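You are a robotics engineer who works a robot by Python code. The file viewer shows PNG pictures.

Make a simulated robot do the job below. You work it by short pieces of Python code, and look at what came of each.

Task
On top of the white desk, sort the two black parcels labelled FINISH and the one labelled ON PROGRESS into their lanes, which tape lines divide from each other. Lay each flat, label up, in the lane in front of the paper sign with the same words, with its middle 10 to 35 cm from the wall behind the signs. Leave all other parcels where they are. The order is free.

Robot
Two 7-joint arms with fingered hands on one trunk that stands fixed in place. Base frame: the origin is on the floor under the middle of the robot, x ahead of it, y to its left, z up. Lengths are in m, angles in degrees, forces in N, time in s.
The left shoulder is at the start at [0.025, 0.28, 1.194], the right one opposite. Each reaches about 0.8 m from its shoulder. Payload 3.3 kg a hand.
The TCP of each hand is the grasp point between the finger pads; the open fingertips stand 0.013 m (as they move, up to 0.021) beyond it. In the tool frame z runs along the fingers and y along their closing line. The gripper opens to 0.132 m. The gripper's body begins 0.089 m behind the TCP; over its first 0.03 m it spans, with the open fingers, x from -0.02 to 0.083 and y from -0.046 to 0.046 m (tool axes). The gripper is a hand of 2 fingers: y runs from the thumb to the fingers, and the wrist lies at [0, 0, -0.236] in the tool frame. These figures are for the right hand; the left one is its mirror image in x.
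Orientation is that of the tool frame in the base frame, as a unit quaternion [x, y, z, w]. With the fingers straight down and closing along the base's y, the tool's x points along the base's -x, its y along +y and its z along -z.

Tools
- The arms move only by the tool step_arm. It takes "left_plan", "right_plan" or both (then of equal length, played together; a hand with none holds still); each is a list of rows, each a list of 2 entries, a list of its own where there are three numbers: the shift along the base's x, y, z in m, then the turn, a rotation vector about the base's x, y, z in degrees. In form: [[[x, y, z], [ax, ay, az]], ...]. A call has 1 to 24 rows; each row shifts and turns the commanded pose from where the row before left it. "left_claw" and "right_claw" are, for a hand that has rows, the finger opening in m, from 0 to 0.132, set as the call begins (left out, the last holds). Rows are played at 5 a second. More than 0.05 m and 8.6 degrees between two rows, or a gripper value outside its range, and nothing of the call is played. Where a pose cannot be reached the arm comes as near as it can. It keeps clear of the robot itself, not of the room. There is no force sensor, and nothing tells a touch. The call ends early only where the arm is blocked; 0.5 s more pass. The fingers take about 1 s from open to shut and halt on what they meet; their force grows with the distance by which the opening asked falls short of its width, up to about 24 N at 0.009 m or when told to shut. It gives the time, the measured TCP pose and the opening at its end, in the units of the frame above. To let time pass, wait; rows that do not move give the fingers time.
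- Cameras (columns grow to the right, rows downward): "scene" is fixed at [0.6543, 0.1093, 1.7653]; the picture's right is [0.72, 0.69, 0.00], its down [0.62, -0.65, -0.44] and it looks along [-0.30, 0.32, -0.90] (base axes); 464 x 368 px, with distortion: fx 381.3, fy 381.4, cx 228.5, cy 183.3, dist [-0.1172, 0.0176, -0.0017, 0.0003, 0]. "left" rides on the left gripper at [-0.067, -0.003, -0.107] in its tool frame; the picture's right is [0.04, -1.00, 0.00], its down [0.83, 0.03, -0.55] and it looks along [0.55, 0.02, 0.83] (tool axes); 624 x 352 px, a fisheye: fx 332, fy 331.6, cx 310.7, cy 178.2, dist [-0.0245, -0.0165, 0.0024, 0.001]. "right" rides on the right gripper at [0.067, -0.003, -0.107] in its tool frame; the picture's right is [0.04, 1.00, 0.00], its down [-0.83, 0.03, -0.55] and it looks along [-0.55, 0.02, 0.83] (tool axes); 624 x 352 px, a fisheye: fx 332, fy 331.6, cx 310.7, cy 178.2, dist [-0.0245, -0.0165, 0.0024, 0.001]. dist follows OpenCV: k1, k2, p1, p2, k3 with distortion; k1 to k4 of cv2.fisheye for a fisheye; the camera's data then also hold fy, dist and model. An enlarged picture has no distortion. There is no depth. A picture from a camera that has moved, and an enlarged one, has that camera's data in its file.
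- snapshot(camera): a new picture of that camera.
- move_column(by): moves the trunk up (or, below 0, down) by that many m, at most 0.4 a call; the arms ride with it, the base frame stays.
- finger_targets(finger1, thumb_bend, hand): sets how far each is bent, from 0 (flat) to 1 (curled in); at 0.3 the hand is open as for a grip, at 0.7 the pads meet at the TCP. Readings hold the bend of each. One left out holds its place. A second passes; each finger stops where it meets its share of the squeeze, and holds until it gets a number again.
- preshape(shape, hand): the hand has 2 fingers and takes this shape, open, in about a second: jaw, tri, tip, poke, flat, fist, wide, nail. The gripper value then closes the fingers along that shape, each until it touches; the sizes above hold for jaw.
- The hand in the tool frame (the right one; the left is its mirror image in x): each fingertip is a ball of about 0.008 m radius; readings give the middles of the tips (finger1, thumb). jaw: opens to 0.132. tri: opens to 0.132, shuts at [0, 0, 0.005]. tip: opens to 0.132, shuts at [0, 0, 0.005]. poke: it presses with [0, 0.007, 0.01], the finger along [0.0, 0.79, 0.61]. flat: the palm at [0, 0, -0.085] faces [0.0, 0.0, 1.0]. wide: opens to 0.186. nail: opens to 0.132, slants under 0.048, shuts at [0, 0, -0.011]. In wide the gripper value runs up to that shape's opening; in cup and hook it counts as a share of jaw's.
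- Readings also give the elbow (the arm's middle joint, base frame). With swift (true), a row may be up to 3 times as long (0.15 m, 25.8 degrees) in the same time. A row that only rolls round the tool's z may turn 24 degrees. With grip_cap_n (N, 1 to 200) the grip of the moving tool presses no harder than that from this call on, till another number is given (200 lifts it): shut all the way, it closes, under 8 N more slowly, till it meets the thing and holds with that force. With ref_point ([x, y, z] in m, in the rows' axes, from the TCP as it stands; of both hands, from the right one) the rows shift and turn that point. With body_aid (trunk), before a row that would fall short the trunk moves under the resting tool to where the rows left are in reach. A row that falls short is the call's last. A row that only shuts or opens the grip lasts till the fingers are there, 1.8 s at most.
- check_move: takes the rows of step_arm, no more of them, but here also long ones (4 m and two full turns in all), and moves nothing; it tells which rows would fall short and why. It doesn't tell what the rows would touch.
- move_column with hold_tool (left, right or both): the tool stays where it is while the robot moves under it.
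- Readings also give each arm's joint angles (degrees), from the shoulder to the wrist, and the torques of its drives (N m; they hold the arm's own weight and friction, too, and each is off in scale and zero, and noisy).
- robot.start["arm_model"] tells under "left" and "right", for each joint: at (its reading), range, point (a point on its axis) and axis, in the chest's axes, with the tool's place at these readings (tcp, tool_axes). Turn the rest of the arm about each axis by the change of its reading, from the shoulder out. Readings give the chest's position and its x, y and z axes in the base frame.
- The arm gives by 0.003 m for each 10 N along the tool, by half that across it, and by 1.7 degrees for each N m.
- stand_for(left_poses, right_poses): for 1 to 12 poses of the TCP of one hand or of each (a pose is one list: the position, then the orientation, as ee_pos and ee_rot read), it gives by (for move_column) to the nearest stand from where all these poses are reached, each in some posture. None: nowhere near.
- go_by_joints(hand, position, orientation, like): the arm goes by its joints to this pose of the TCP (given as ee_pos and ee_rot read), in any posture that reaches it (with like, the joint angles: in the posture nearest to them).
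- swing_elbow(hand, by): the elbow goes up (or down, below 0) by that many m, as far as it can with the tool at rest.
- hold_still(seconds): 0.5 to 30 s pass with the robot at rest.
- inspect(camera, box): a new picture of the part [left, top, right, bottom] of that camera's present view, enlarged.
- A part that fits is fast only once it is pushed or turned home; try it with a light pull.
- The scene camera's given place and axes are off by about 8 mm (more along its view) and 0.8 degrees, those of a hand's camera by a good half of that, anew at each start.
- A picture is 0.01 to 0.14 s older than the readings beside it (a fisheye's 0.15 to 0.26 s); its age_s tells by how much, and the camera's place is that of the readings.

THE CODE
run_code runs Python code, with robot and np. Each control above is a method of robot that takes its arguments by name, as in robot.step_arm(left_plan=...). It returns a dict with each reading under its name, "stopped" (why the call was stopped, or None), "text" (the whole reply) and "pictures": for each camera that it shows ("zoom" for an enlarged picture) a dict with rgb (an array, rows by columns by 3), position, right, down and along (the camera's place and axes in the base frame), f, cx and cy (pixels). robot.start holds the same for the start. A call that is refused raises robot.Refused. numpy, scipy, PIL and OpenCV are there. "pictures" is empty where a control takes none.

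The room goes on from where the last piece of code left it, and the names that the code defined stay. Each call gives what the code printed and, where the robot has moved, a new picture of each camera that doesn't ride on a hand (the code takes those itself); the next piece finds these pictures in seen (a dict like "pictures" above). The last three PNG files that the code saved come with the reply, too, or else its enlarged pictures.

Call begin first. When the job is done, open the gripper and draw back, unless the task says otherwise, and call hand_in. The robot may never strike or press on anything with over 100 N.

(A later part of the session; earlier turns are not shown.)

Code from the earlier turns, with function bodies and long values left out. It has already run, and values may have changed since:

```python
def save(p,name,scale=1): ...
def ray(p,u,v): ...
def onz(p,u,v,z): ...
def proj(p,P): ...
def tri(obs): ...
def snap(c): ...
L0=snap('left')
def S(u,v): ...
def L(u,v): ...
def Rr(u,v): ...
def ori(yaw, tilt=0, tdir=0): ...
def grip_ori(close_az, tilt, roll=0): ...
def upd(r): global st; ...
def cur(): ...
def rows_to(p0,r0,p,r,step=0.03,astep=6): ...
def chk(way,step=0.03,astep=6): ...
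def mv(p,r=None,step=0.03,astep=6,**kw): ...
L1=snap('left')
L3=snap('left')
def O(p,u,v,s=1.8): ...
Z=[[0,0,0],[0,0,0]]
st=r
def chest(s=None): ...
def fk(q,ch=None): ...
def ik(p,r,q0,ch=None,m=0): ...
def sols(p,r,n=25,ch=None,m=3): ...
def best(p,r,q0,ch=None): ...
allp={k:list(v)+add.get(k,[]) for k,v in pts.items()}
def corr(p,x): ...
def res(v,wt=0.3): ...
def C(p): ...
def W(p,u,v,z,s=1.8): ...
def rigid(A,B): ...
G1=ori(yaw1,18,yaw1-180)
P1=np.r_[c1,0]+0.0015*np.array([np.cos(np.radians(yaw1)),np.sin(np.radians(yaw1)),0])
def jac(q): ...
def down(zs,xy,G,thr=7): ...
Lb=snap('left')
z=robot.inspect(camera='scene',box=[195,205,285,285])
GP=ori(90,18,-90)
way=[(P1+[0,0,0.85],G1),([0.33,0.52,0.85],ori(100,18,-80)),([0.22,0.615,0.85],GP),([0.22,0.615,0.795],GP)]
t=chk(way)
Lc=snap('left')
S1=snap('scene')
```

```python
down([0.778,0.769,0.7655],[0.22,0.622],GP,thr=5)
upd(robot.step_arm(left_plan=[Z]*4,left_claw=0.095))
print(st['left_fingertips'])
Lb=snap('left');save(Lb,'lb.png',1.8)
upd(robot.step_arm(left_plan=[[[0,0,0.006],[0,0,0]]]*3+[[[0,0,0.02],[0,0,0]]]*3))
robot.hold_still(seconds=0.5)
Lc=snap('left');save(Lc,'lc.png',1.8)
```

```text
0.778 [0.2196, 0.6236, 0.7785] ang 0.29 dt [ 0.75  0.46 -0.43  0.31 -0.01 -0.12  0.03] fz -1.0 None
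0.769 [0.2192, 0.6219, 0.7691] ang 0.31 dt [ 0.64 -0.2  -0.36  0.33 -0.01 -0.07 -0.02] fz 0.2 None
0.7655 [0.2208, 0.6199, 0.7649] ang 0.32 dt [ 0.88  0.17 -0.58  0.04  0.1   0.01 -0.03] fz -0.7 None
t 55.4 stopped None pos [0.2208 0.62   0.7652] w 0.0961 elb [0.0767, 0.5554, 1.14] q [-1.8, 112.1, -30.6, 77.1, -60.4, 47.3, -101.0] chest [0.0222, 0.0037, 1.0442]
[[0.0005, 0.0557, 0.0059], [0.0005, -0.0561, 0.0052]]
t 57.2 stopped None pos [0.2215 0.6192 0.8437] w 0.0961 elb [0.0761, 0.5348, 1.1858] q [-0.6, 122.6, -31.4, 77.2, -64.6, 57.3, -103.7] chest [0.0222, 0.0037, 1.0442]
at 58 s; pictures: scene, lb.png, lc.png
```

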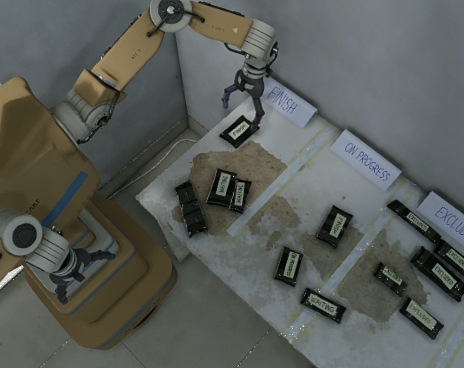

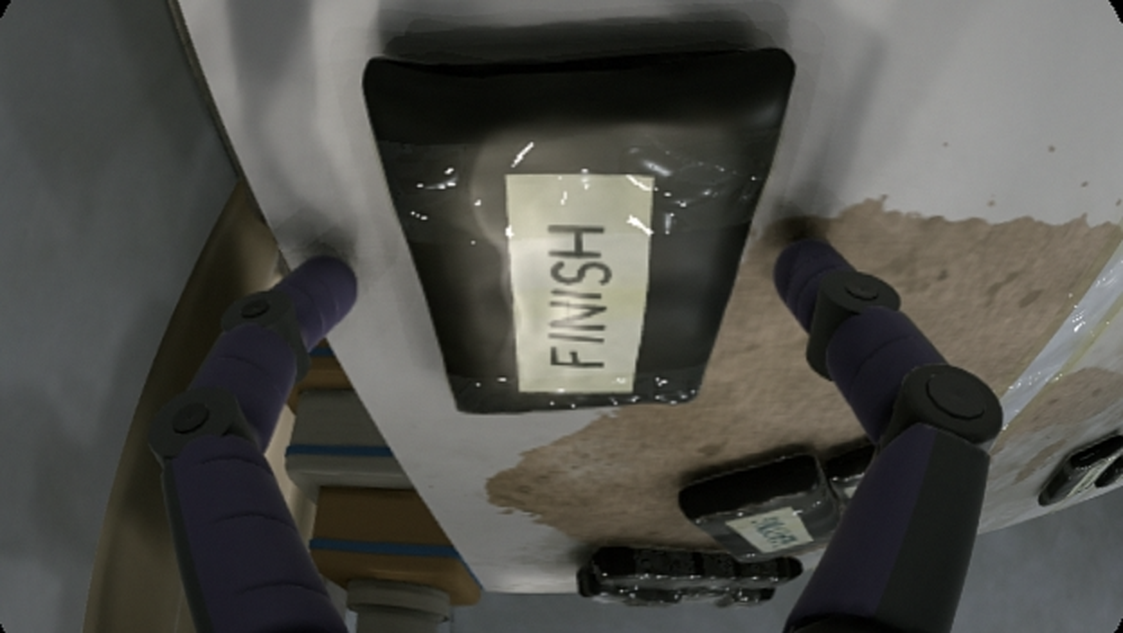

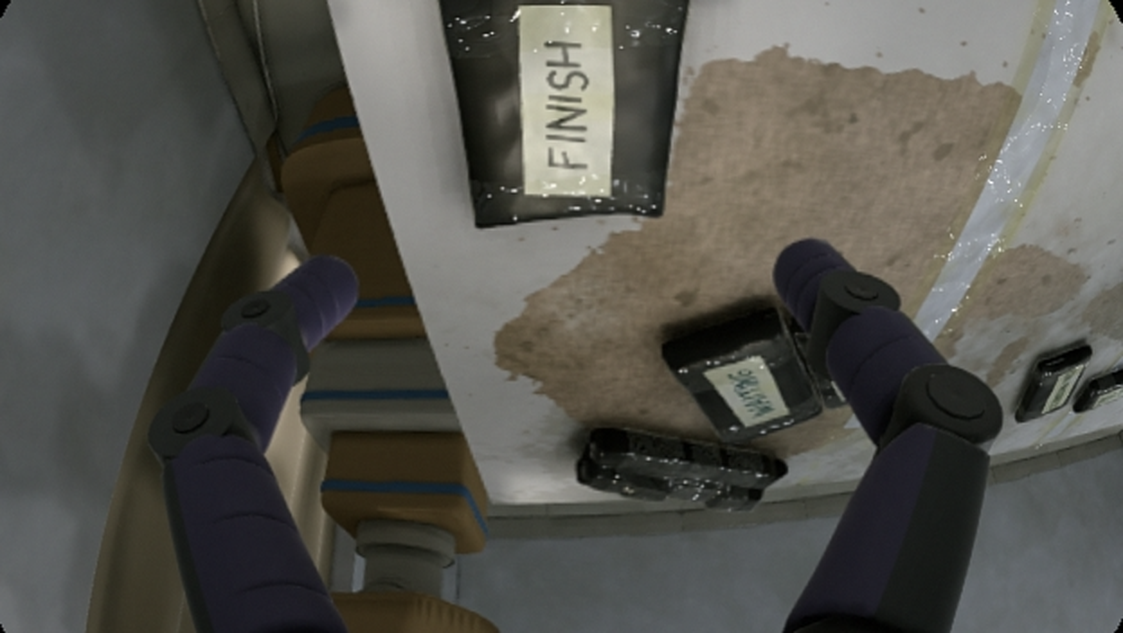

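```python
way=[([0.33,0.55,0.90],ori(55,10,0)),([0.50,0.52,0.90],ori(11,35,11))]
t=chk(way)
if 'every row' in t['text']:
    for p,r in way: mv(p,r,astep=8,left_claw=0.132)
    upd(robot.move_column(by=-0.15,hold_tool='left'))
    print(st['text'])
    S1=snap('scene');save(S1,'s1.png',2.5)
```

```text
every row is in reach
left fingertips at the last pose, as now bent (base frame): [[0.492, 0.577, 0.896], [0.513, 0.467, 0.896]]
t 59.4 stopped None pos [0.3302 0.5517 0.901 ] w 0.1316 elb [0.0633, 0.4999, 1.232] q [6.1, 131.5, -11.9, 104.2, -56.2, 34.0, -101.1] chest [0.0224, 0.0033, 1.0442]
 err [0.0002 0.0017 0.001 ] 0.38
t 61.2 stopped None pos [0.4997 0.5177 0.902 ] w 0.1316 elb [0.1321, 0.4917, 1.223] q [-14.0, 133.2, 2.4, 102.9, -32.9, 7.8, -128.0] chest [0.023, 0.0013, 1.043]
 err [-0.0003 -0.0023  0.002 ] 0.08
t 64.2 stopped None pos [0.5    0.5185 0.9023] w 0.1316 elb [0.1103, 0.4491, 1.1202] q [8.1, 143.5, 3.6, 92.4, -43.8, 31.8, -131.4] chest [0.0479, 0.0025, 0.8928]
clock: 64.2
left_ee_pos: [0.5, 0.5185, 0.9023]
left_ee_rot: [-0.094, 0.948, 0.029, 0.301]
left_gripper_width: 0.1316
left_shape: jaw
left_bend: [0.3, 0.3]
left_fingertips: [[0.0, 0.0734, 0.0047], [0.0004, -0.0752, 0.005]]
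left_joint angles: [8.1, 143.5, 3.6, 92.4, -43.8, 31.8, -131.4]
left_joint torques: [8.51, 6.62, 3.01, -2.76, 0.96, -0.53, 0.0]
left_elbow: [0.1103, 0.4491, 1.1202]
right_ee_pos: [0.2823, 0.0181, 0.7164]
right_ee_rot: [0.0, 1.0, -0.001, -0.001]
right_gripper_width: 0.1319
right_shape: jaw
right_bend: [0.3, 0.3]
right_fingertips: [[0.0003, 0.0743, 0.0046], [-0.0004, -0.0741, 0.0051]]
right_joint angles: [130.8, -12.3, -84.0, 101.3, -83.5, 26.9, 116.7]
right_joint torques: [9.93, 2.84, 4.54, -1.68, 0.09, -0.05, -0.03]
right_elbow: [0.3036, -0.1898, 1.0232]
trunk travel left (down, up): [-0.175, 0.586]
chest position: [0.0479, 0.0025, 0.8928]
chest axes: [[0.9762, -0.0005, -0.2168], [0.0, 1.0, -0.0022], [0.2168, 0.0021, 0.9762]]
at 64 s; pictures: scene, s1.png
```

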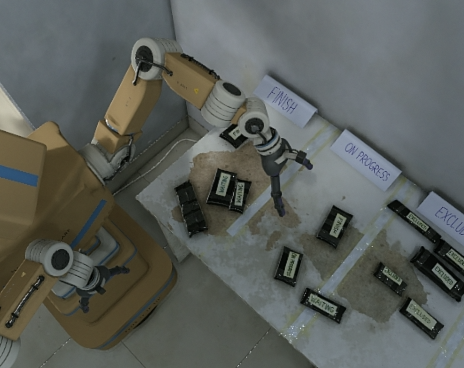

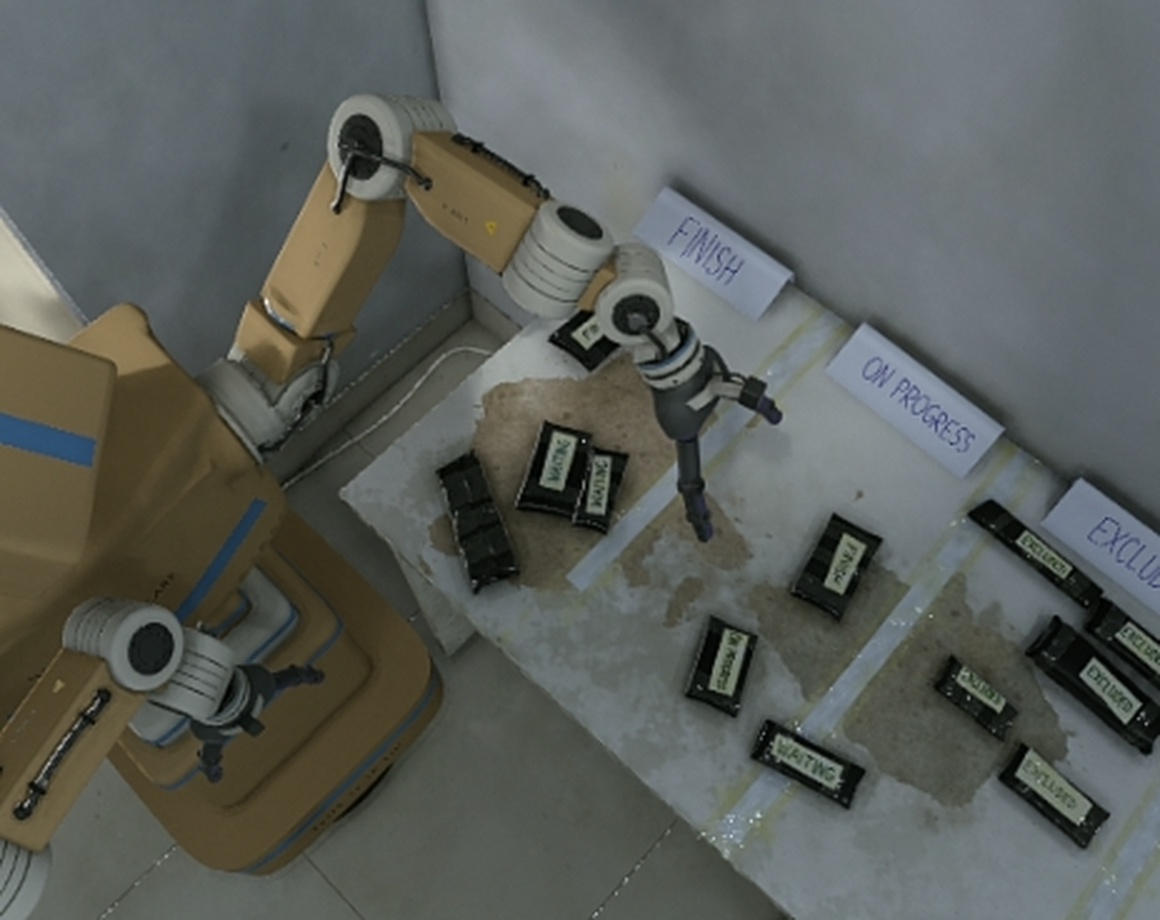

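```python
q0=np.array(st['left_joint angles'])
for t in (28,32,36,40,45):
    print('F2',t,best([0.632,0.569,0.765],ori(11,t,11),q0),'|',best([0.632,0.569,0.82],ori(11,t,11),q0))
for t in (36,40):
  for yaw in (0,11,30):
    print('place',t,yaw,best([0.335,0.63,0.765],ori(yaw,t,yaw),q0),'|',best([0.335,0.63,0.83],ori(yaw,t,yaw),q0))
for t in (15,20,25,30,36):
    print('OP',t,best([0.608,0.394,0.765],ori(24,t,24),q0),'|',best([0.608,0.394,0.82],ori(24,t,24),q0))
    for yaw in (0,24):print('   pl',yaw,best([0.56,0.60,0.765],ori(yaw,t,yaw),q0))
```

```text
F2 28 (0, array([ -47.,  147.,   20.,   37.,  -38.,   46., -143.]), array([0.29, 0.43, 1.  ]), array([0.48, 0.5 , 1.  ])) | None
F2 32 (6, array([ -47.,  141.,   39.,   40.,  -52.,   30., -157.]), array([0.28, 0.45, 0.99]), array([0.47, 0.5 , 1.01])) | None
F2 36 (10, array([ -39.,  137.,   29.,   56.,  -40.,   25., -145.]), array([0.25, 0.47, 1.01]), array([0.45, 0.51, 1.  ])) | (6, array([ -39.,  141.,   35.,   44.,  -51.,   31., -154.]), array([0.26, 0.45, 1.02]), array([0.45, 0.5 , 1.05]))
F2 40 (15, array([ -37.,  132.,   32.,   63.,  -39.,   17., -146.]), array([0.24, 0.49, 1.  ]), array([0.43, 0.51, 0.99])) | (10, array([ -32.,  137.,   28.,   57.,  -42.,   25., -146.]), array([0.24, 0.47, 1.03]), array([0.43, 0.51, 1.04]))
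F2 45 (20, array([ -35.,  127.,   33.,   71.,  -36.,    8., -146.]), array([0.22, 0.5 , 1.  ]), array([0.42, 0.52, 0.98])) | (15, array([ -28.,  132.,   28.,   67.,  -38.,   16., -144.]), array([0.22, 0.49, 1.03]), array([0.42, 0.51, 1.03]))
place 36 0 (6, array([  42.,  134.,  -54.,  106.,  -22.,   29., -165.]), array([-0.01,  0.5 ,  1.06]), array([0.15, 0.6 , 1.  ])) | (6, array([  43.,  137.,  -44.,  101.,  -32.,   38., -166.]), array([-0.02,  0.49,  1.07]), array([0.15, 0.59, 1.06]))
place 36 11 (15, array([  50.,  132.,  -50.,  112.,  -35.,   18., -157.]), array([-0.03,  0.51,  1.04]), array([0.16, 0.57, 1.01])) | (10, array([  46.,  137.,  -40.,  107.,  -40.,   28., -155.]), array([-0.03,  0.49,  1.07]), array([0.16, 0.56, 1.06]))
place 36 30 (20, array([  52.,  127.,  -40.,  119.,  -53.,    3., -135.]), array([-0.02,  0.52,  1.03]), array([0.18, 0.54, 1.01])) | (15, array([  47.,  132.,  -28.,  114.,  -58.,   13., -135.]), array([-0.02,  0.51,  1.06]), array([0.18, 0.53, 1.07]))
place 40 0 (6, array([  46.,  135.,  -59.,  108.,  -17.,   27., -166.]), array([-0.03,  0.5 ,  1.06]), array([0.14, 0.6 , 0.99])) | (6, array([  48.,  138.,  -48.,  103.,  -28.,   36., -165.]), array([-0.04,  0.49,  1.06]), array([0.14, 0.59, 1.05]))
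place 40 11 (10, array([  48.,  136.,  -56.,  115.,  -23.,   16., -156.]), array([-0.03,  0.5 ,  1.06]), array([0.14, 0.57, 0.99])) | (10, array([  51.,  137.,  -44.,  110.,  -37.,   25., -156.]), array([-0.05,  0.49,  1.06]), array([0.14, 0.56, 1.05]))
place 40 30 (20, array([  58.,  127.,  -45.,  123.,  -51.,   -2., -136.]), array([-0.03,  0.52,  1.02]), array([0.16, 0.53, 1.  ])) | (20, array([  57.,  127.,  -29.,  117.,  -64.,    7., -136.]), array([-0.03,  0.52,  1.02]), array([0.16, 0.52, 1.06]))
OP 15 None | None
   pl 0 (6, array([-54., 141., -12.,  15.,  38.,  79., -92.]), array([0.28, 0.47, 0.95]), array([0.43, 0.6 , 0.99]))
   pl 24 None
OP 20 None | None
   pl 0 (3, array([ -36.,  143.,   -2.,   47.,  -21.,   59., -144.]), array([0.26, 0.45, 1.02]), array([0.43, 0.55, 1.01]))
   pl 24 (3, array([ -42.,  144.,   21.,   40.,  -58.,   44., -147.]), array([0.28, 0.44, 1.01]), array([0.46, 0.51, 1.03]))
OP 25 None | None
   pl 0 (10, array([ -33.,  137.,   12.,   52.,  -38.,   47., -158.]), array([0.24, 0.47, 1.02]), array([0.42, 0.55, 1.01]))
   pl 24 (10, array([ -35.,  137.,   27.,   54.,  -58.,   29., -144.]), array([0.24, 0.47, 1.02]), array([0.44, 0.52, 1.03]))
OP 30 (0, array([ -44.,  147.,   60.,   74.,  -73.,    3., -117.]), array([0.29, 0.42, 1.02]), array([0.47, 0.33, 1.03])) | None
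   pl 0 (15, array([ -27.,  132.,   12.,   62.,  -35.,   38., -156.]), array([0.21, 0.49, 1.03]), array([0.4 , 0.56, 1.01]))
   pl 24 (15, array([ -29.,  132.,   26.,   66.,  -53.,   20., -139.]), array([0.22, 0.49, 1.03]), array([0.42, 0.52, 1.02]))
OP 36 (3, array([ -43.,  144.,   59.,   84.,  -71.,   -5., -111.]), array([0.28, 0.43, 1.02]), array([0.45, 0.32, 1.02])) | (0, array([ -37.,  147.,   60.,   78.,  -75.,    1., -115.]), array([0.27, 0.42, 1.05]), array([0.44, 0.32, 1.07]))
   pl 0 (15, array([ -19.,  130.,    2.,   72.,  -22.,   31., -150.]), array([0.19, 0.5 , 1.03]), array([0.37, 0.57, 0.99]))
   pl 24 (20, array([ -24.,  127.,   24.,   77.,  -50.,    9., -136.]), array([0.19, 0.51, 1.02]), array([0.39, 0.52, 1.01]))
at 64 s; pictures: none, as the robot has not moved
```

```python
def tcp_for(c,G,z):
    o=G.apply([0,0,0.005]);return np.array([c[0]-o[0],c[1]-o[1],z])
G2=ori(11,40,11);c2=np.array([0.632,0.5686])
way=[(tcp_for(c2,G2,0.83),G2),(tcp_for(c2,G2,0.80),G2)]
t=chk(way+[(tcp_for(c2,G2,0.762),G2)])
if 'every row' in t['text']:
    for p,r in way: mv(p,r,step=0.025)
    robot.hold_still(seconds=1.0)
    La=snap('left');save(La,'la.png',1.8)
```

```text
every row is in reach
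left fingertips at the last pose, as now bent (base frame): [[0.618, 0.641, 0.757], [0.645, 0.495, 0.757]]
t 66.0 stopped None pos [0.6268 0.5673 0.8297] w 0.1316 elb [0.2267, 0.461, 1.0563] q [-25.1, 140.4, 14.2, 63.7, -31.6, 28.3, -136.3] chest [0.0491, 0.0015, 0.8929]
 err [-0.002  -0.0007 -0.0003] 0.32
t 66.8 stopped None pos [0.6302 0.5686 0.7999] w 0.1316 elb [0.2283, 0.4677, 1.044] q [-27.9, 138.7, 14.4, 65.5, -29.0, 24.5, -135.7] chest [0.049, 0.0015, 0.8929]
 err [ 0.0014  0.0006 -0.0001] 0.41
at 68 s; pictures: scene, la.png
```

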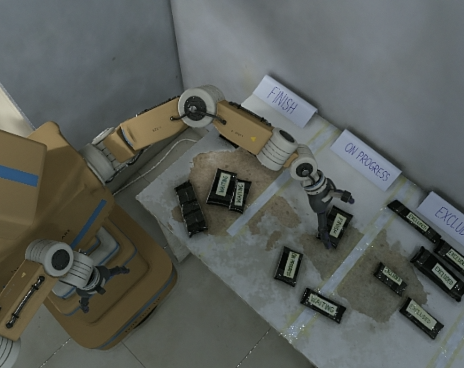

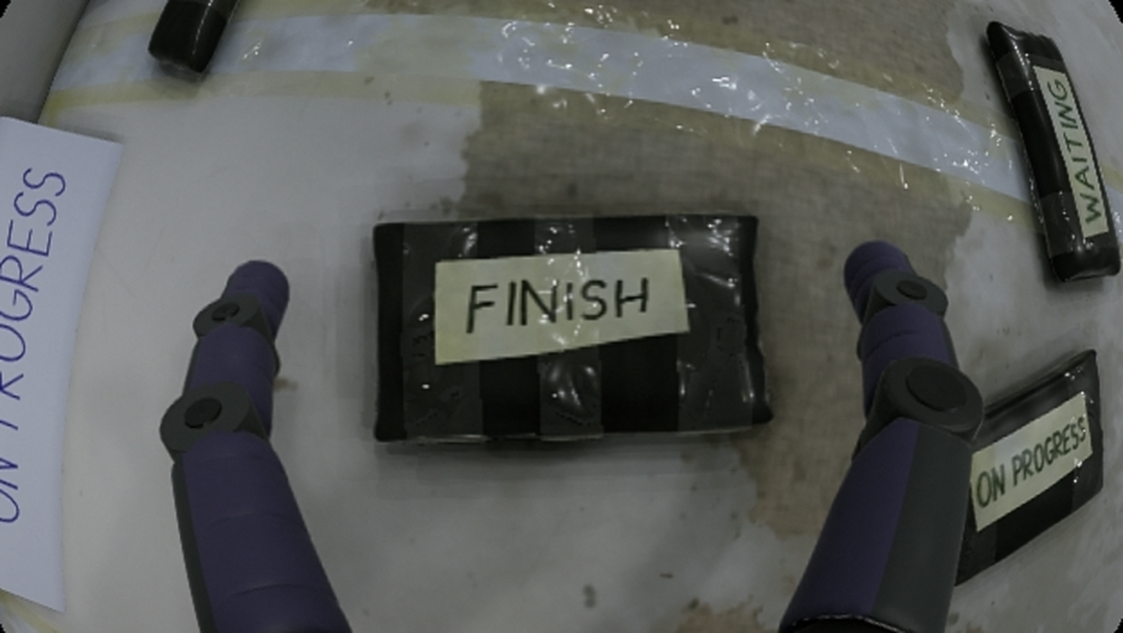

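```python
cs=np.array([W(La,*x,0.761) for x in [(374,224),(757,215),(773,422),(375,441)]]);print(cs,cs.mean(0))
for k,x in zip(('F2l1','F2l2','F2l3','F2l4'),[(435,262),(679,249),(690,331),(435,364)]):
    print(k,tri([(C(p),u,v) for p,u,v in allp[k]]+[O(C(La),*x)])[0])
c2=cs.mean(0)[:2]
P2=tcp_for(c2,G2,0)
ok=down([0.785,0.775,0.768,0.7645],P2,G2,thr=4)
Lb=snap('left');save(Lb,'lb.png',1.8)
```

```text
[[0.6505 0.6299 0.761 ]
 [0.6701 0.5179 0.761 ]
 [0.6108 0.5063 0.761 ]
 [0.5878 0.6173 0.761 ]] [0.6298 0.5678 0.761 ]
F2l1 [0.6408 0.6048 0.773 ]
F2l2 [0.6546 0.5414 0.7695]
F2l3 [0.632  0.5359 0.77  ]
F2l4 [0.6136 0.6002 0.772 ]
0.785 [0.6267, 0.5663, 0.7838] ang 0.29 dt [ 0.13  0.53  0.13 -0.04 -0.05  0.16 -0.02] fz -0.4 None
0.775 [0.6269, 0.567, 0.775] ang 0.48 dt [-0.53 -0.07  0.36 -0.19  0.02 -0.02  0.03] fz 0.3 None
0.768 [0.6255, 0.5684, 0.7679] ang 0.41 dt [-0.16  0.04  0.28  0.09  0.08 -0.01  0.07] fz 0.0 None
0.7645 [0.6283, 0.5657, 0.7666] ang 0.46 dt [-0.59  0.36  0.34  0.06 -0.12 -0.01  0.04] fz 0.4 None
at 71 s; pictures: scene, lb.png
```

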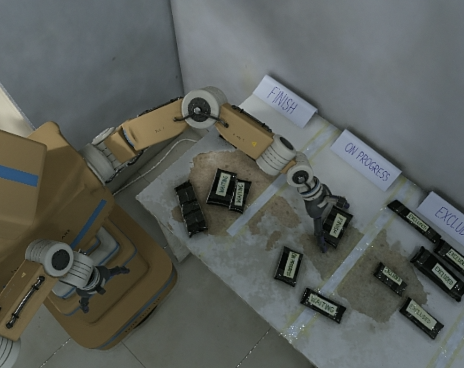

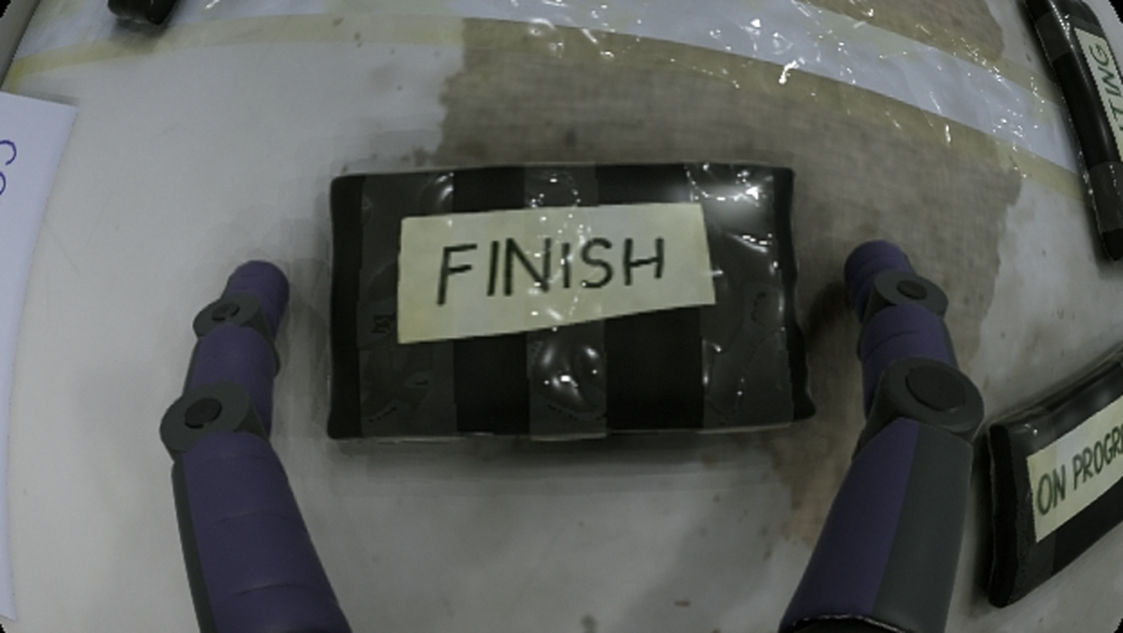

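```python
upd(robot.step_arm(left_plan=[[[-0.002,0,-0.002],[0,0,0]]]));print(st['left_joint torques'])
upd(robot.step_arm(left_plan=[Z]*7,left_claw=0.0,grip_cap_n=12))
print(st['left_fingertips'],st['left_joint torques'])
zg2=cur()[0][2]
Lb=snap('left');save(Lb,'lb.png',1.8)
if 0.095<st['left_gripper_width']<0.116:
    upd(robot.step_arm(left_plan=[[[0,0,0.006],[0,0,0]]]*5))
    robot.hold_still(seconds=0.5)
    Lc=snap('left');save(Lc,'lc.png',1.8)
z=robot.inspect(camera='scene',box=[290,180,380,260]);save(z['pictures']['zoom'],'z.png',1.5)
```

```text
t 71.0 stopped None pos [0.626  0.5665 0.7626] w 0.1316 elb [0.2297, 0.4775, 1.0336] q [-29.6, 136.3, 14.3, 70.4, -26.8, 18.8, -134.4] chest [0.0489, 0.0015, 0.8929]
[16.06, 6.15, 3.04, -2.52, 1.13, -0.5, -0.07]
t 73.8 stopped None pos [0.626  0.5671 0.764 ] w 0.1084 elb [0.2302, 0.4796, 1.0336] q [-29.6, 136.2, 14.3, 70.4, -26.9, 18.8, -134.3] chest [0.0489, 0.0014, 0.8929]
[[0.0001, 0.0607, 0.0059], [-0.0002, -0.0627, 0.0058]] [14.5, 6.24, 2.74, -2.44, 0.81, -0.22, -0.09]
t 75.2 stopped None pos [0.6248 0.565  0.7924] w 0.1084 elb [0.2261, 0.4704, 1.0467] q [-26.5, 138.1, 13.4, 68.9, -28.8, 22.5, -134.4] chest [0.049, 0.0015, 0.8929]
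at 76 s; pictures: scene, lb.png, lc.png, z.png
```

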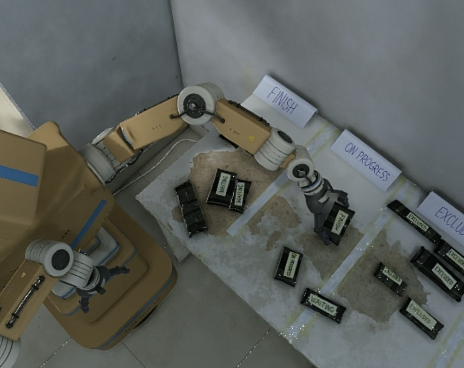

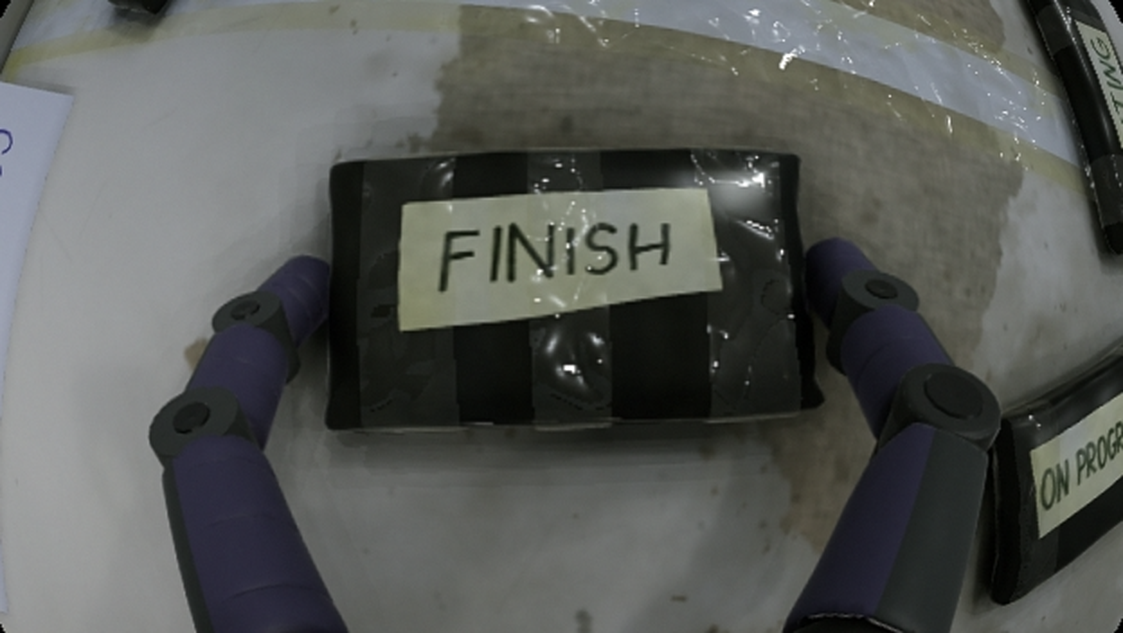

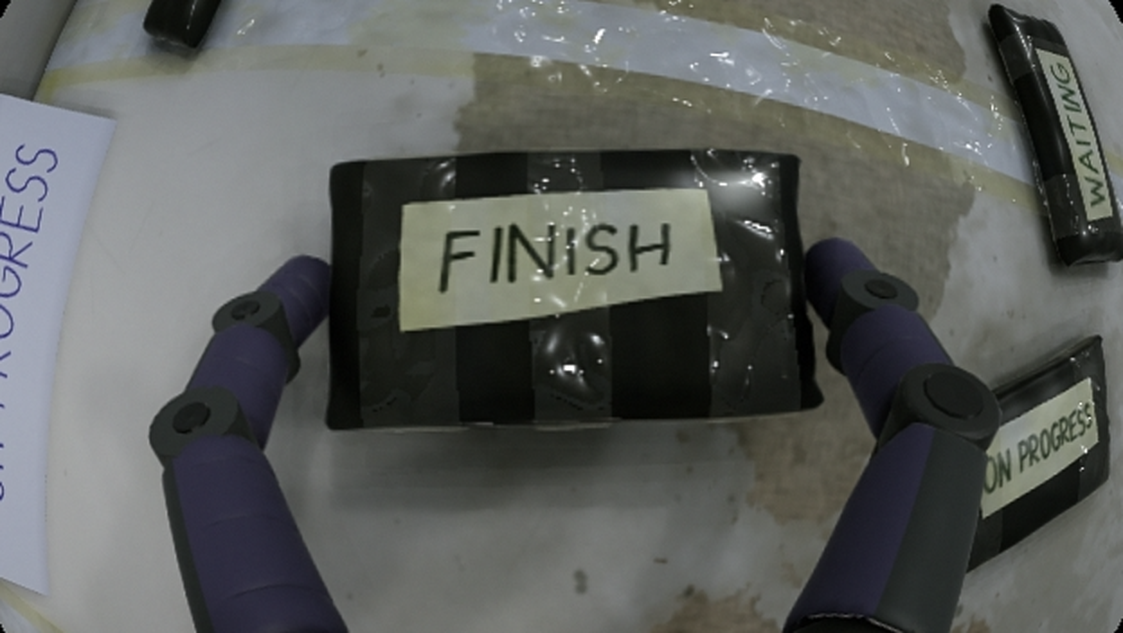

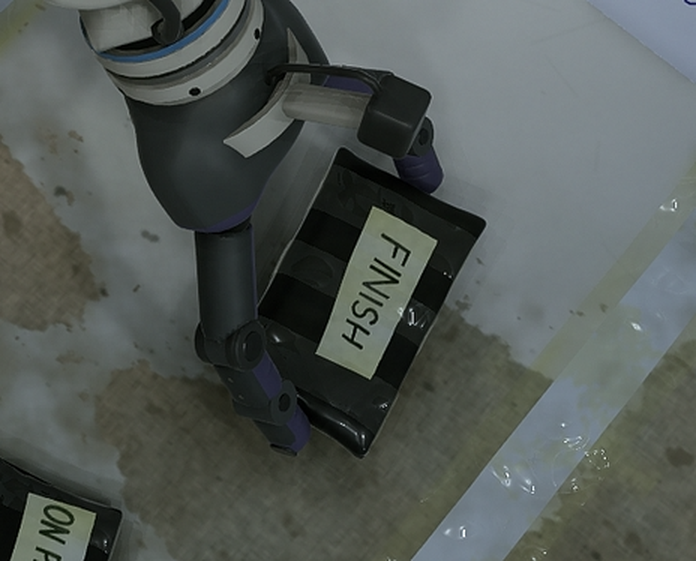

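```python
print('room corner',onz(*S(472,318),0.0),onz(*S(300,450),0.0))
GP=ori(3,40,3)
way=[([0.60,0.57,0.825],G2),([0.46,0.61,0.825],ori(8,40,8)),([0.322,0.632,0.825],GP),([0.322,0.632,0.79],GP)]
t=chk(way+[([0.322,0.632,0.762],GP)])
if 'every row' in t['text']:
    for p,r in way:
        res_=mv(p,r,step=0.02)
        if res_['stopped']:break
robot.hold_still(seconds=0.5)
Lc=snap('left');save(Lc,'lc.png',1.8)
S1=snap('scene');save(S1,'s1.png',2.5)
```

```text
room corner [-0.3467  0.8263  0.    ] [-0.3673  0.3496  0.    ]
every row is in reach
left fingertips at the last pose, as now bent (base frame): [[0.323, 0.695, 0.759], [0.329, 0.571, 0.759]]
t 76.8 stopped None pos [0.6018 0.5729 0.8261] w 0.1084 elb [0.2012, 0.4788, 1.0606] q [-18.5, 136.1, 13.0, 72.5, -34.5, 23.1, -138.1] chest [0.049, 0.0015, 0.8924]
 err [0.0018 0.0029 0.0011] 0.43
t 79.5 stopped None pos [0.4577 0.6104 0.8254] w 0.1083 elb [0.0611, 0.5308, 1.0398] q [25.1, 121.7, -11.6, 95.8, -47.1, 19.0, -154.2] chest [0.0489, 0.0024, 0.8922]
 err [-0.0023  0.0004  0.0004] 0.24
t 81.5 stopped None pos [0.3237 0.6323 0.8253] w 0.1085 elb [-0.0586, 0.5095, 1.0217] q [60.8, 131.9, -44.0, 105.2, -48.6, 30.1, -170.7] chest [0.0479, 0.0021, 0.8927]
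 err [0.0017 0.0003 0.0003] 0.32
t 82.4 stopped None pos [0.3203 0.6312 0.7893] w 0.1074 elb [-0.0621, 0.5138, 1.0061] q [65.1, 130.6, -51.6, 109.1, -45.7, 24.8, -171.1] chest [0.0478, 0.0021, 0.8928]
 err [-0.0017 -0.0008 -0.0007] 0.31
at 83 s; pictures: scene, lc.png, s1.png
```

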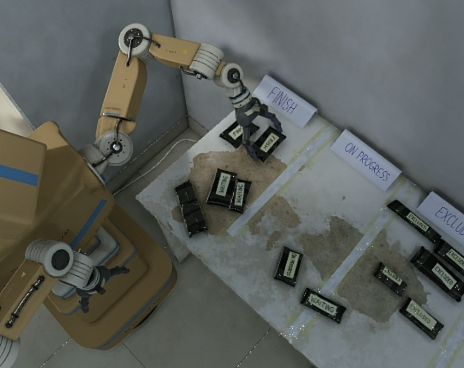

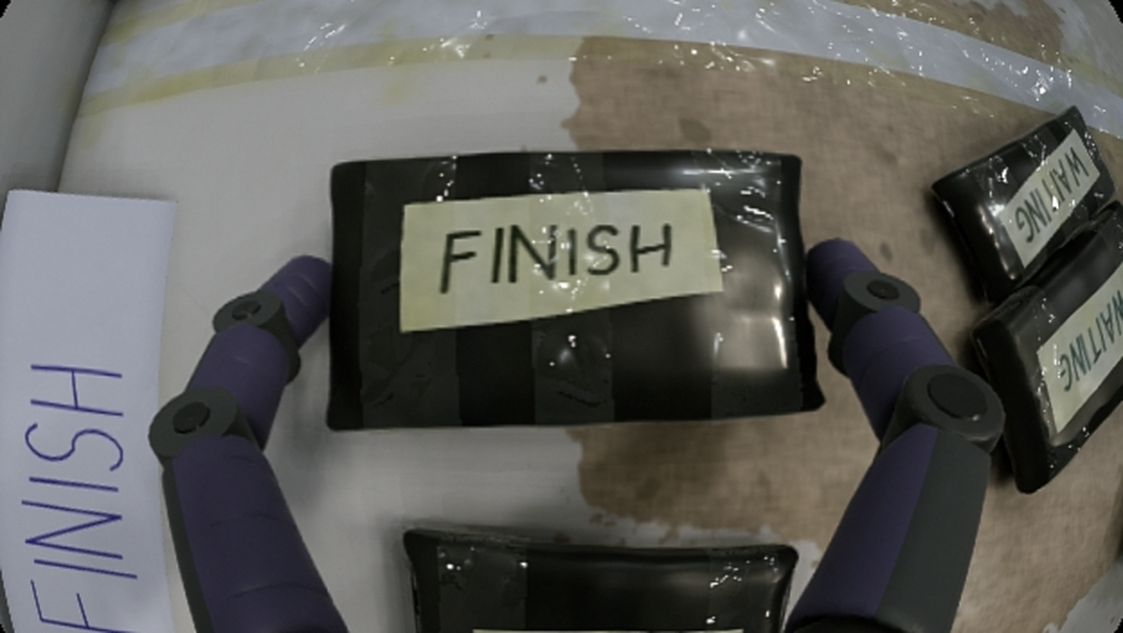

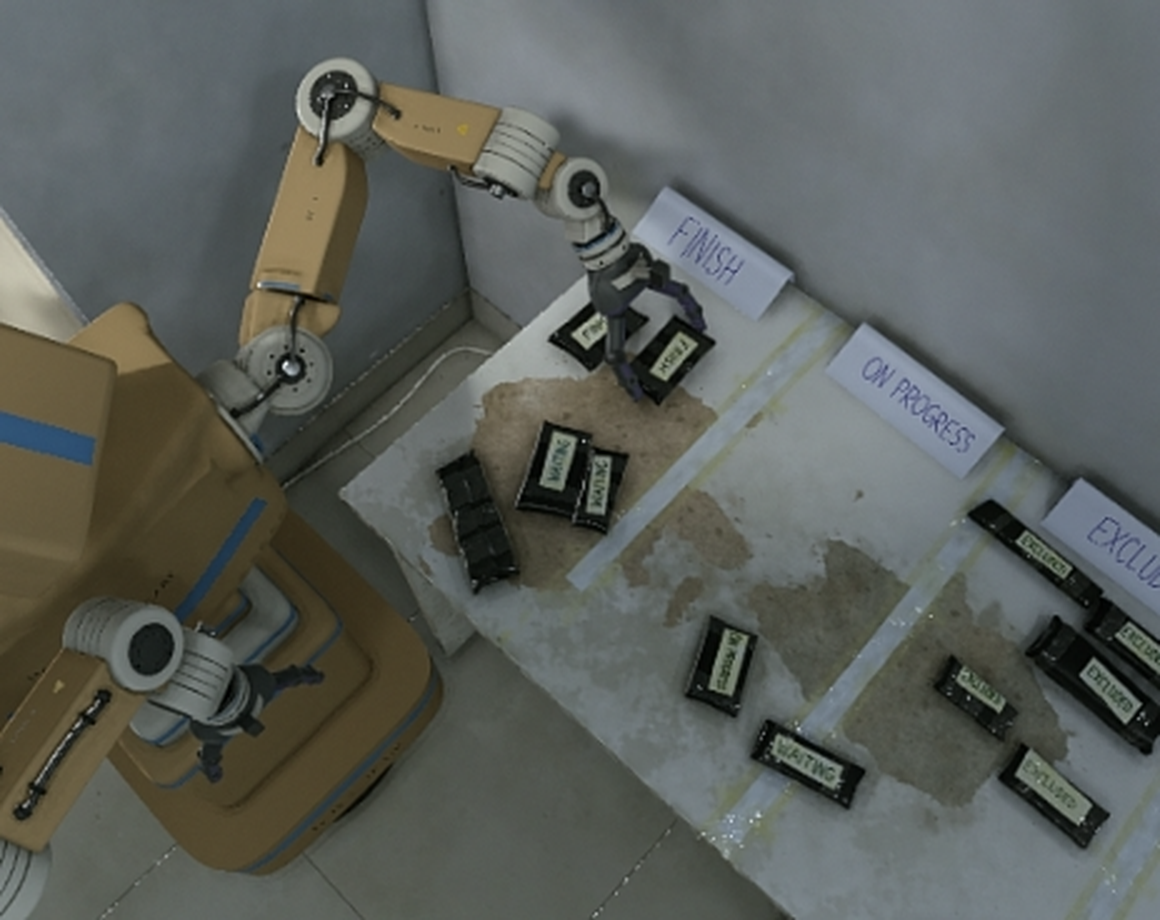

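```python
GP=ori(5,40,5)
down([0.777,0.769,0.7645],[0.322,0.63],GP,thr=4)
upd(robot.step_arm(left_plan=[Z]*4,left_claw=0.132))
print(st['left_fingertips'])
Lb=snap('left');save(Lb,'lb.png',1.8)
if st['left_gripper_width']>0.125:
    upd(robot.step_arm(left_plan=[[[0,0,0.007],[0,0,0]]]*4+[[[0.005,0,0.02],[0,0,1]]]*3))
robot.hold_still(seconds=0.5)
Lc=snap('left');save(Lc,'lc.png',1.8)
q0=np.array([-30,140,40,80,-50,10,-120.])
for t in (36,40,45,50):
    print('OP',t,best([0.605,0.393,0.765],ori(24,t,24),q0),'|',best([0.605,0.393,0.82],ori(24,t,24),q0))
```

```text
0.777 [0.3238, 0.6298, 0.7762] ang 0.47 dt [-0.85 -0.77  0.3  -0.15 -0.11  0.11 -0.03] fz 0.8 None
0.769 [0.3208, 0.6298, 0.7693] ang 0.34 dt [-0.21 -0.45  0.07  0.04 -0.04 -0.04  0.02] fz 0.4 None
0.7645 [0.3232, 0.6305, 0.7642] ang 0.15 dt [-0.81 -1.29 -0.45  0.35 -0.58  0.23 -0.03] fz 2.6 None
t 87.2 stopped None pos [0.3232 0.6307 0.7637] w 0.1319 elb [-0.062, 0.5196, 0.9953] q [68.3, 129.0, -56.3, 111.8, -44.6, 19.4, -170.1] chest [0.0477, 0.0018, 0.8911]
[[-0.0001, 0.0744, 0.0062], [-0.0003, -0.0754, 0.005]]
t 89.2 stopped None pos [0.3388 0.6292 0.8521] w 0.1319 elb [-0.0436, 0.5076, 1.0375] q [55.7, 132.1, -35.0, 104.3, -51.6, 28.8, -162.8] chest [0.0478, 0.0018, 0.8911]
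OP 36 (3, array([ -42.,  144.,   58.,   86.,  -70.,   -5., -110.]), array([0.28, 0.43, 1.02]), array([0.44, 0.32, 1.02])) | (0, array([ -37.,  147.,   60.,   79.,  -75.,    1., -115.]), array([0.27, 0.42, 1.05]), array([0.44, 0.32, 1.07]))
OP 40 (6, array([ -45.,  141.,   64.,   90.,  -73.,  -13., -108.]), array([0.27, 0.44, 1.01]), array([0.43, 0.32, 1.01])) | (3, array([ -38.,  144.,   63.,   85.,  -76.,   -6., -112.]), array([0.26, 0.43, 1.04]), array([0.43, 0.32, 1.06]))
OP 45 (6, array([ -42.,  141.,   57.,   97.,  -69.,  -18., -103.]), array([0.27, 0.44, 1.02]), array([0.42, 0.32, 0.99])) | (6, array([ -40.,  141.,   67.,   91.,  -78.,  -15., -108.]), array([0.26, 0.44, 1.03]), array([0.42, 0.32, 1.05]))
OP 50 (6, array([-41., 141.,  54., 102., -67., -25., -98.]), array([0.27, 0.45, 1.02]), array([0.41, 0.31, 0.98])) | (6, array([ -37.,  141.,   60.,   98.,  -73.,  -19., -102.]), array([0.26, 0.44, 1.04]), array([0.4 , 0.31, 1.03]))
at 90 s; pictures: scene, lb.png, lc.png
```

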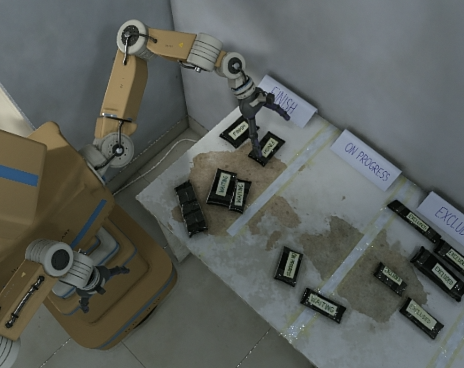

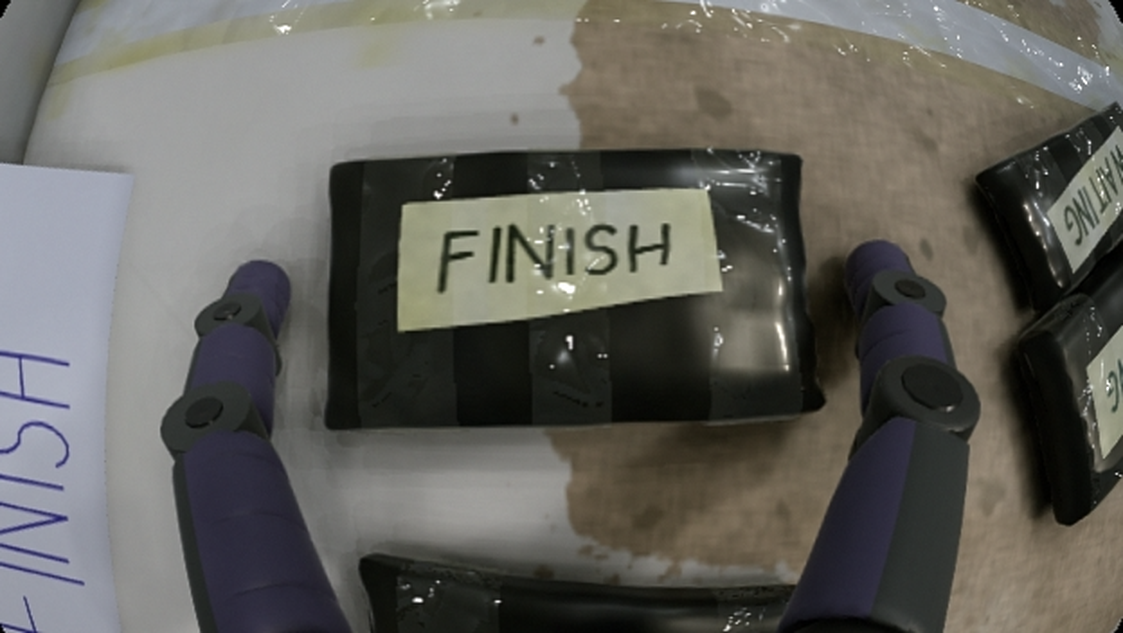

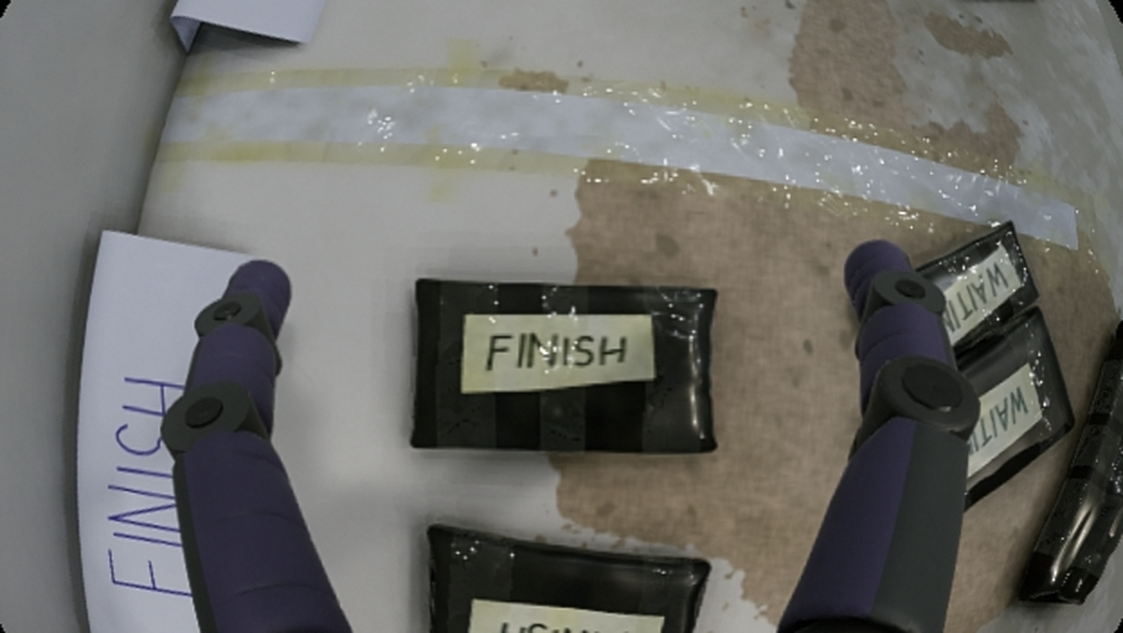

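```python
G3=ori(24,42,24);c3=np.array([0.607,0.3943])
way=[([0.50,0.54,0.85],ori(15,42,15)),([0.59,0.44,0.83],ori(20,42,20)),(tcp_for(c3,G3,0.80),G3)]
t=chk(way+[(tcp_for(c3,G3,0.762),G3),(tcp_for(c3,G3,0.80),G3),([0.56,0.62,0.80],ori(5,42,5)),([0.56,0.62,0.762],ori(5,42,5))])
if 'every row' in t['text']:
    for p,r in way:
        res_=mv(p,r,step=0.025)
        if res_['stopped']:break
    robot.hold_still(seconds=1.0)
    La=snap('left');save(La,'la.png',1.8)
```

```text
every row is in reach
left fingertips at the last pose, as now bent (base frame): [[0.556, 0.695, 0.759], [0.569, 0.546, 0.759]]
t 91.7 stopped None pos [0.5001 0.5399 0.8513] w 0.1319 elb [0.0976, 0.498, 1.083] q [11.4, 131.3, 3.8, 104.3, -46.5, 10.8, -129.8] chest [0.0489, 0.0014, 0.8924]
 err [ 0.0001 -0.0001  0.0013] 0.33
t 93.3 stopped None pos [0.5887 0.4411 0.8286] w 0.1319 elb [0.2079, 0.4485, 1.0812] q [-19.4, 141.4, 34.0, 95.8, -55.2, 1.7, -112.1] chest [0.0489, 0.0011, 0.8937]
 err [-0.0013  0.0011 -0.0014] 0.35
t 94.3 stopped None pos [0.6057 0.3927 0.8014] w 0.1319 elb [0.2534, 0.4262, 1.0592] q [-32.1, 145.8, 49.0, 93.3, -65.6, -5.5, -103.2] chest [0.049, 0.0009, 0.8937]
 err [ 0.0018 -0.0002  0.0014] 0.15
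at 95 s; pictures: scene, la.png
```

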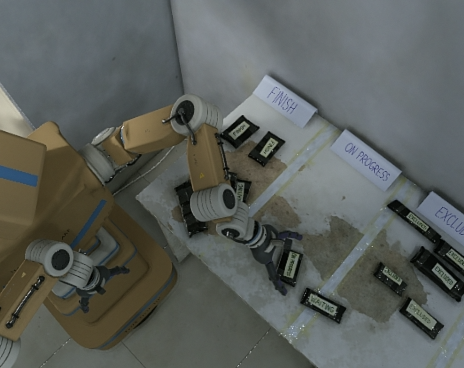

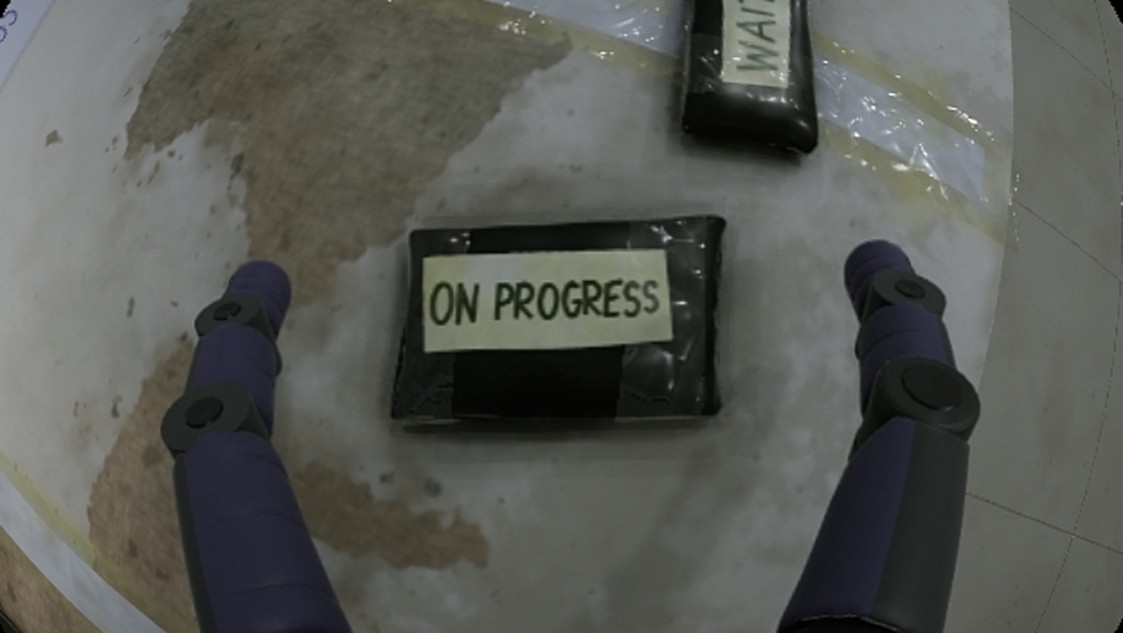

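```python
cs=np.array([W(La,*x,0.759) for x in [(410,230),(726,217),(720,414),(392,417)]]);print(cs,cs.mean(0))
c3=cs.mean(0)[:2]
P3=tcp_for(c3,G3,0)
st=robot.step_arm(left_plan=[Z],left_claw=0.122)
ok=down([0.785,0.775,0.768,0.7635],P3,G3,thr=4)
Lb=snap('left');save(Lb,'lb.png',1.8)
```

```text
[[0.6139 0.4466 0.759 ]
 [0.6527 0.3602 0.759 ]
 [0.5973 0.3424 0.759 ]
 [0.561  0.4286 0.759 ]] [0.6062 0.3944 0.759 ]
0.785 [0.6017, 0.3938, 0.7849] ang 0.38 dt [-0.4   0.27  0.21  0.35 -0.01 -0.08  0.03] fz 0.5 None
0.775 [0.6043, 0.3915, 0.7737] ang 0.46 dt [ 0.41 -0.07  0.2   0.06  0.1   0.07 -0.06] fz -0.6 None
0.768 [0.6029, 0.3941, 0.7697] ang 0.54 dt [-0.49  0.24  0.15  0.54  0.01 -0.08  0.01] fz 0.7 None
0.7635 [0.6035, 0.3926, 0.7634] ang 0.22 dt [ 0.8  -0.53  0.26  0.5   0.06 -0.08 -0.02] fz -0.9 None
at 100 s; pictures: scene, lb.png
```

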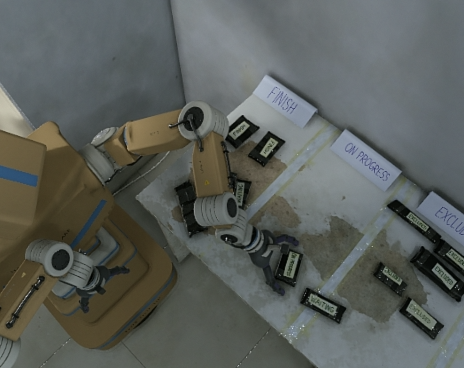

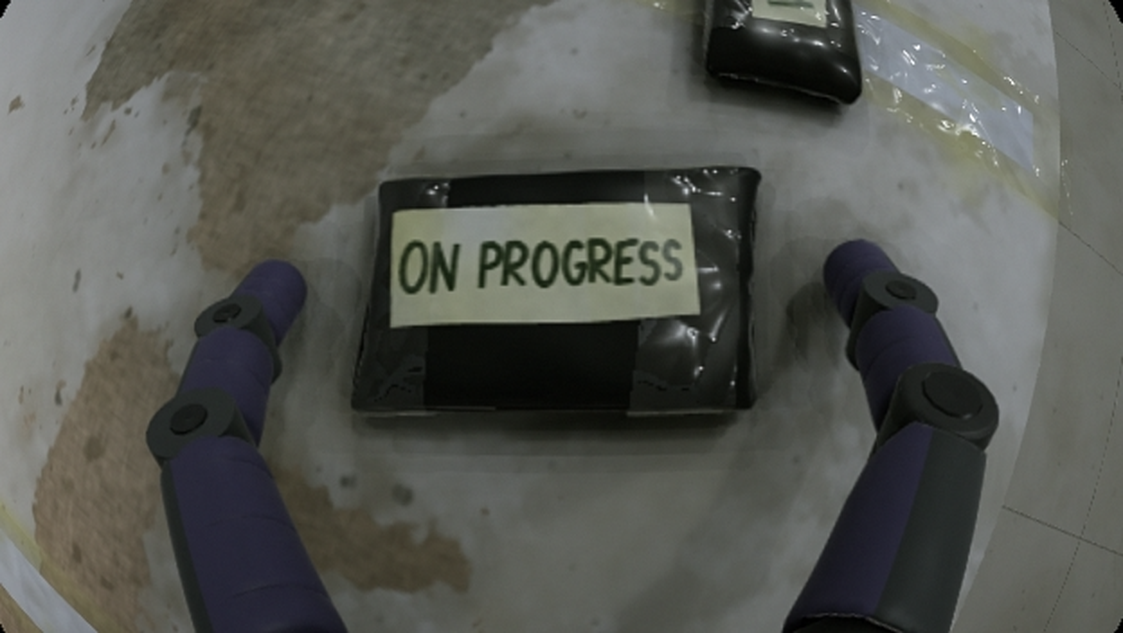

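```python
upd(robot.step_arm(left_plan=[Z]*7,left_claw=0.0,grip_cap_n=12))
print(st['left_fingertips'],st['left_joint torques'])
zg3=cur()[0][2]
Lb=snap('left');save(Lb,'lb.png',1.8)
if 0.075<st['left_gripper_width']<0.097:
    upd(robot.step_arm(left_plan=[[[0,0,0.006],[0,0,0]]]*5))
    robot.hold_still(seconds=0.5)
    Lc=snap('left');save(Lc,'lc.png',1.8)
```

```text
t 103.3 stopped None pos [0.6032 0.3911 0.7642] w 0.0772 elb [0.2635, 0.435, 1.0368] q [-37.6, 143.6, 51.2, 96.3, -65.3, -11.8, -101.6] chest [0.0488, 0.0008, 0.8937]
[[0.0, 0.0417, 0.0053], [0.0001, -0.0612, 0.0038]] [14.37, 1.95, 3.28, -1.29, 0.24, -0.1, -0.02]
t 104.8 stopped None pos [0.6026 0.392  0.7928] w 0.0291 elb [0.2547, 0.4329, 1.0488] q [-34.1, 144.5, 51.5, 94.5, -67.1, -7.9, -103.1] chest [0.049, 0.0009, 0.8936]
at 106 s; pictures: scene, lb.png, lc.png
```

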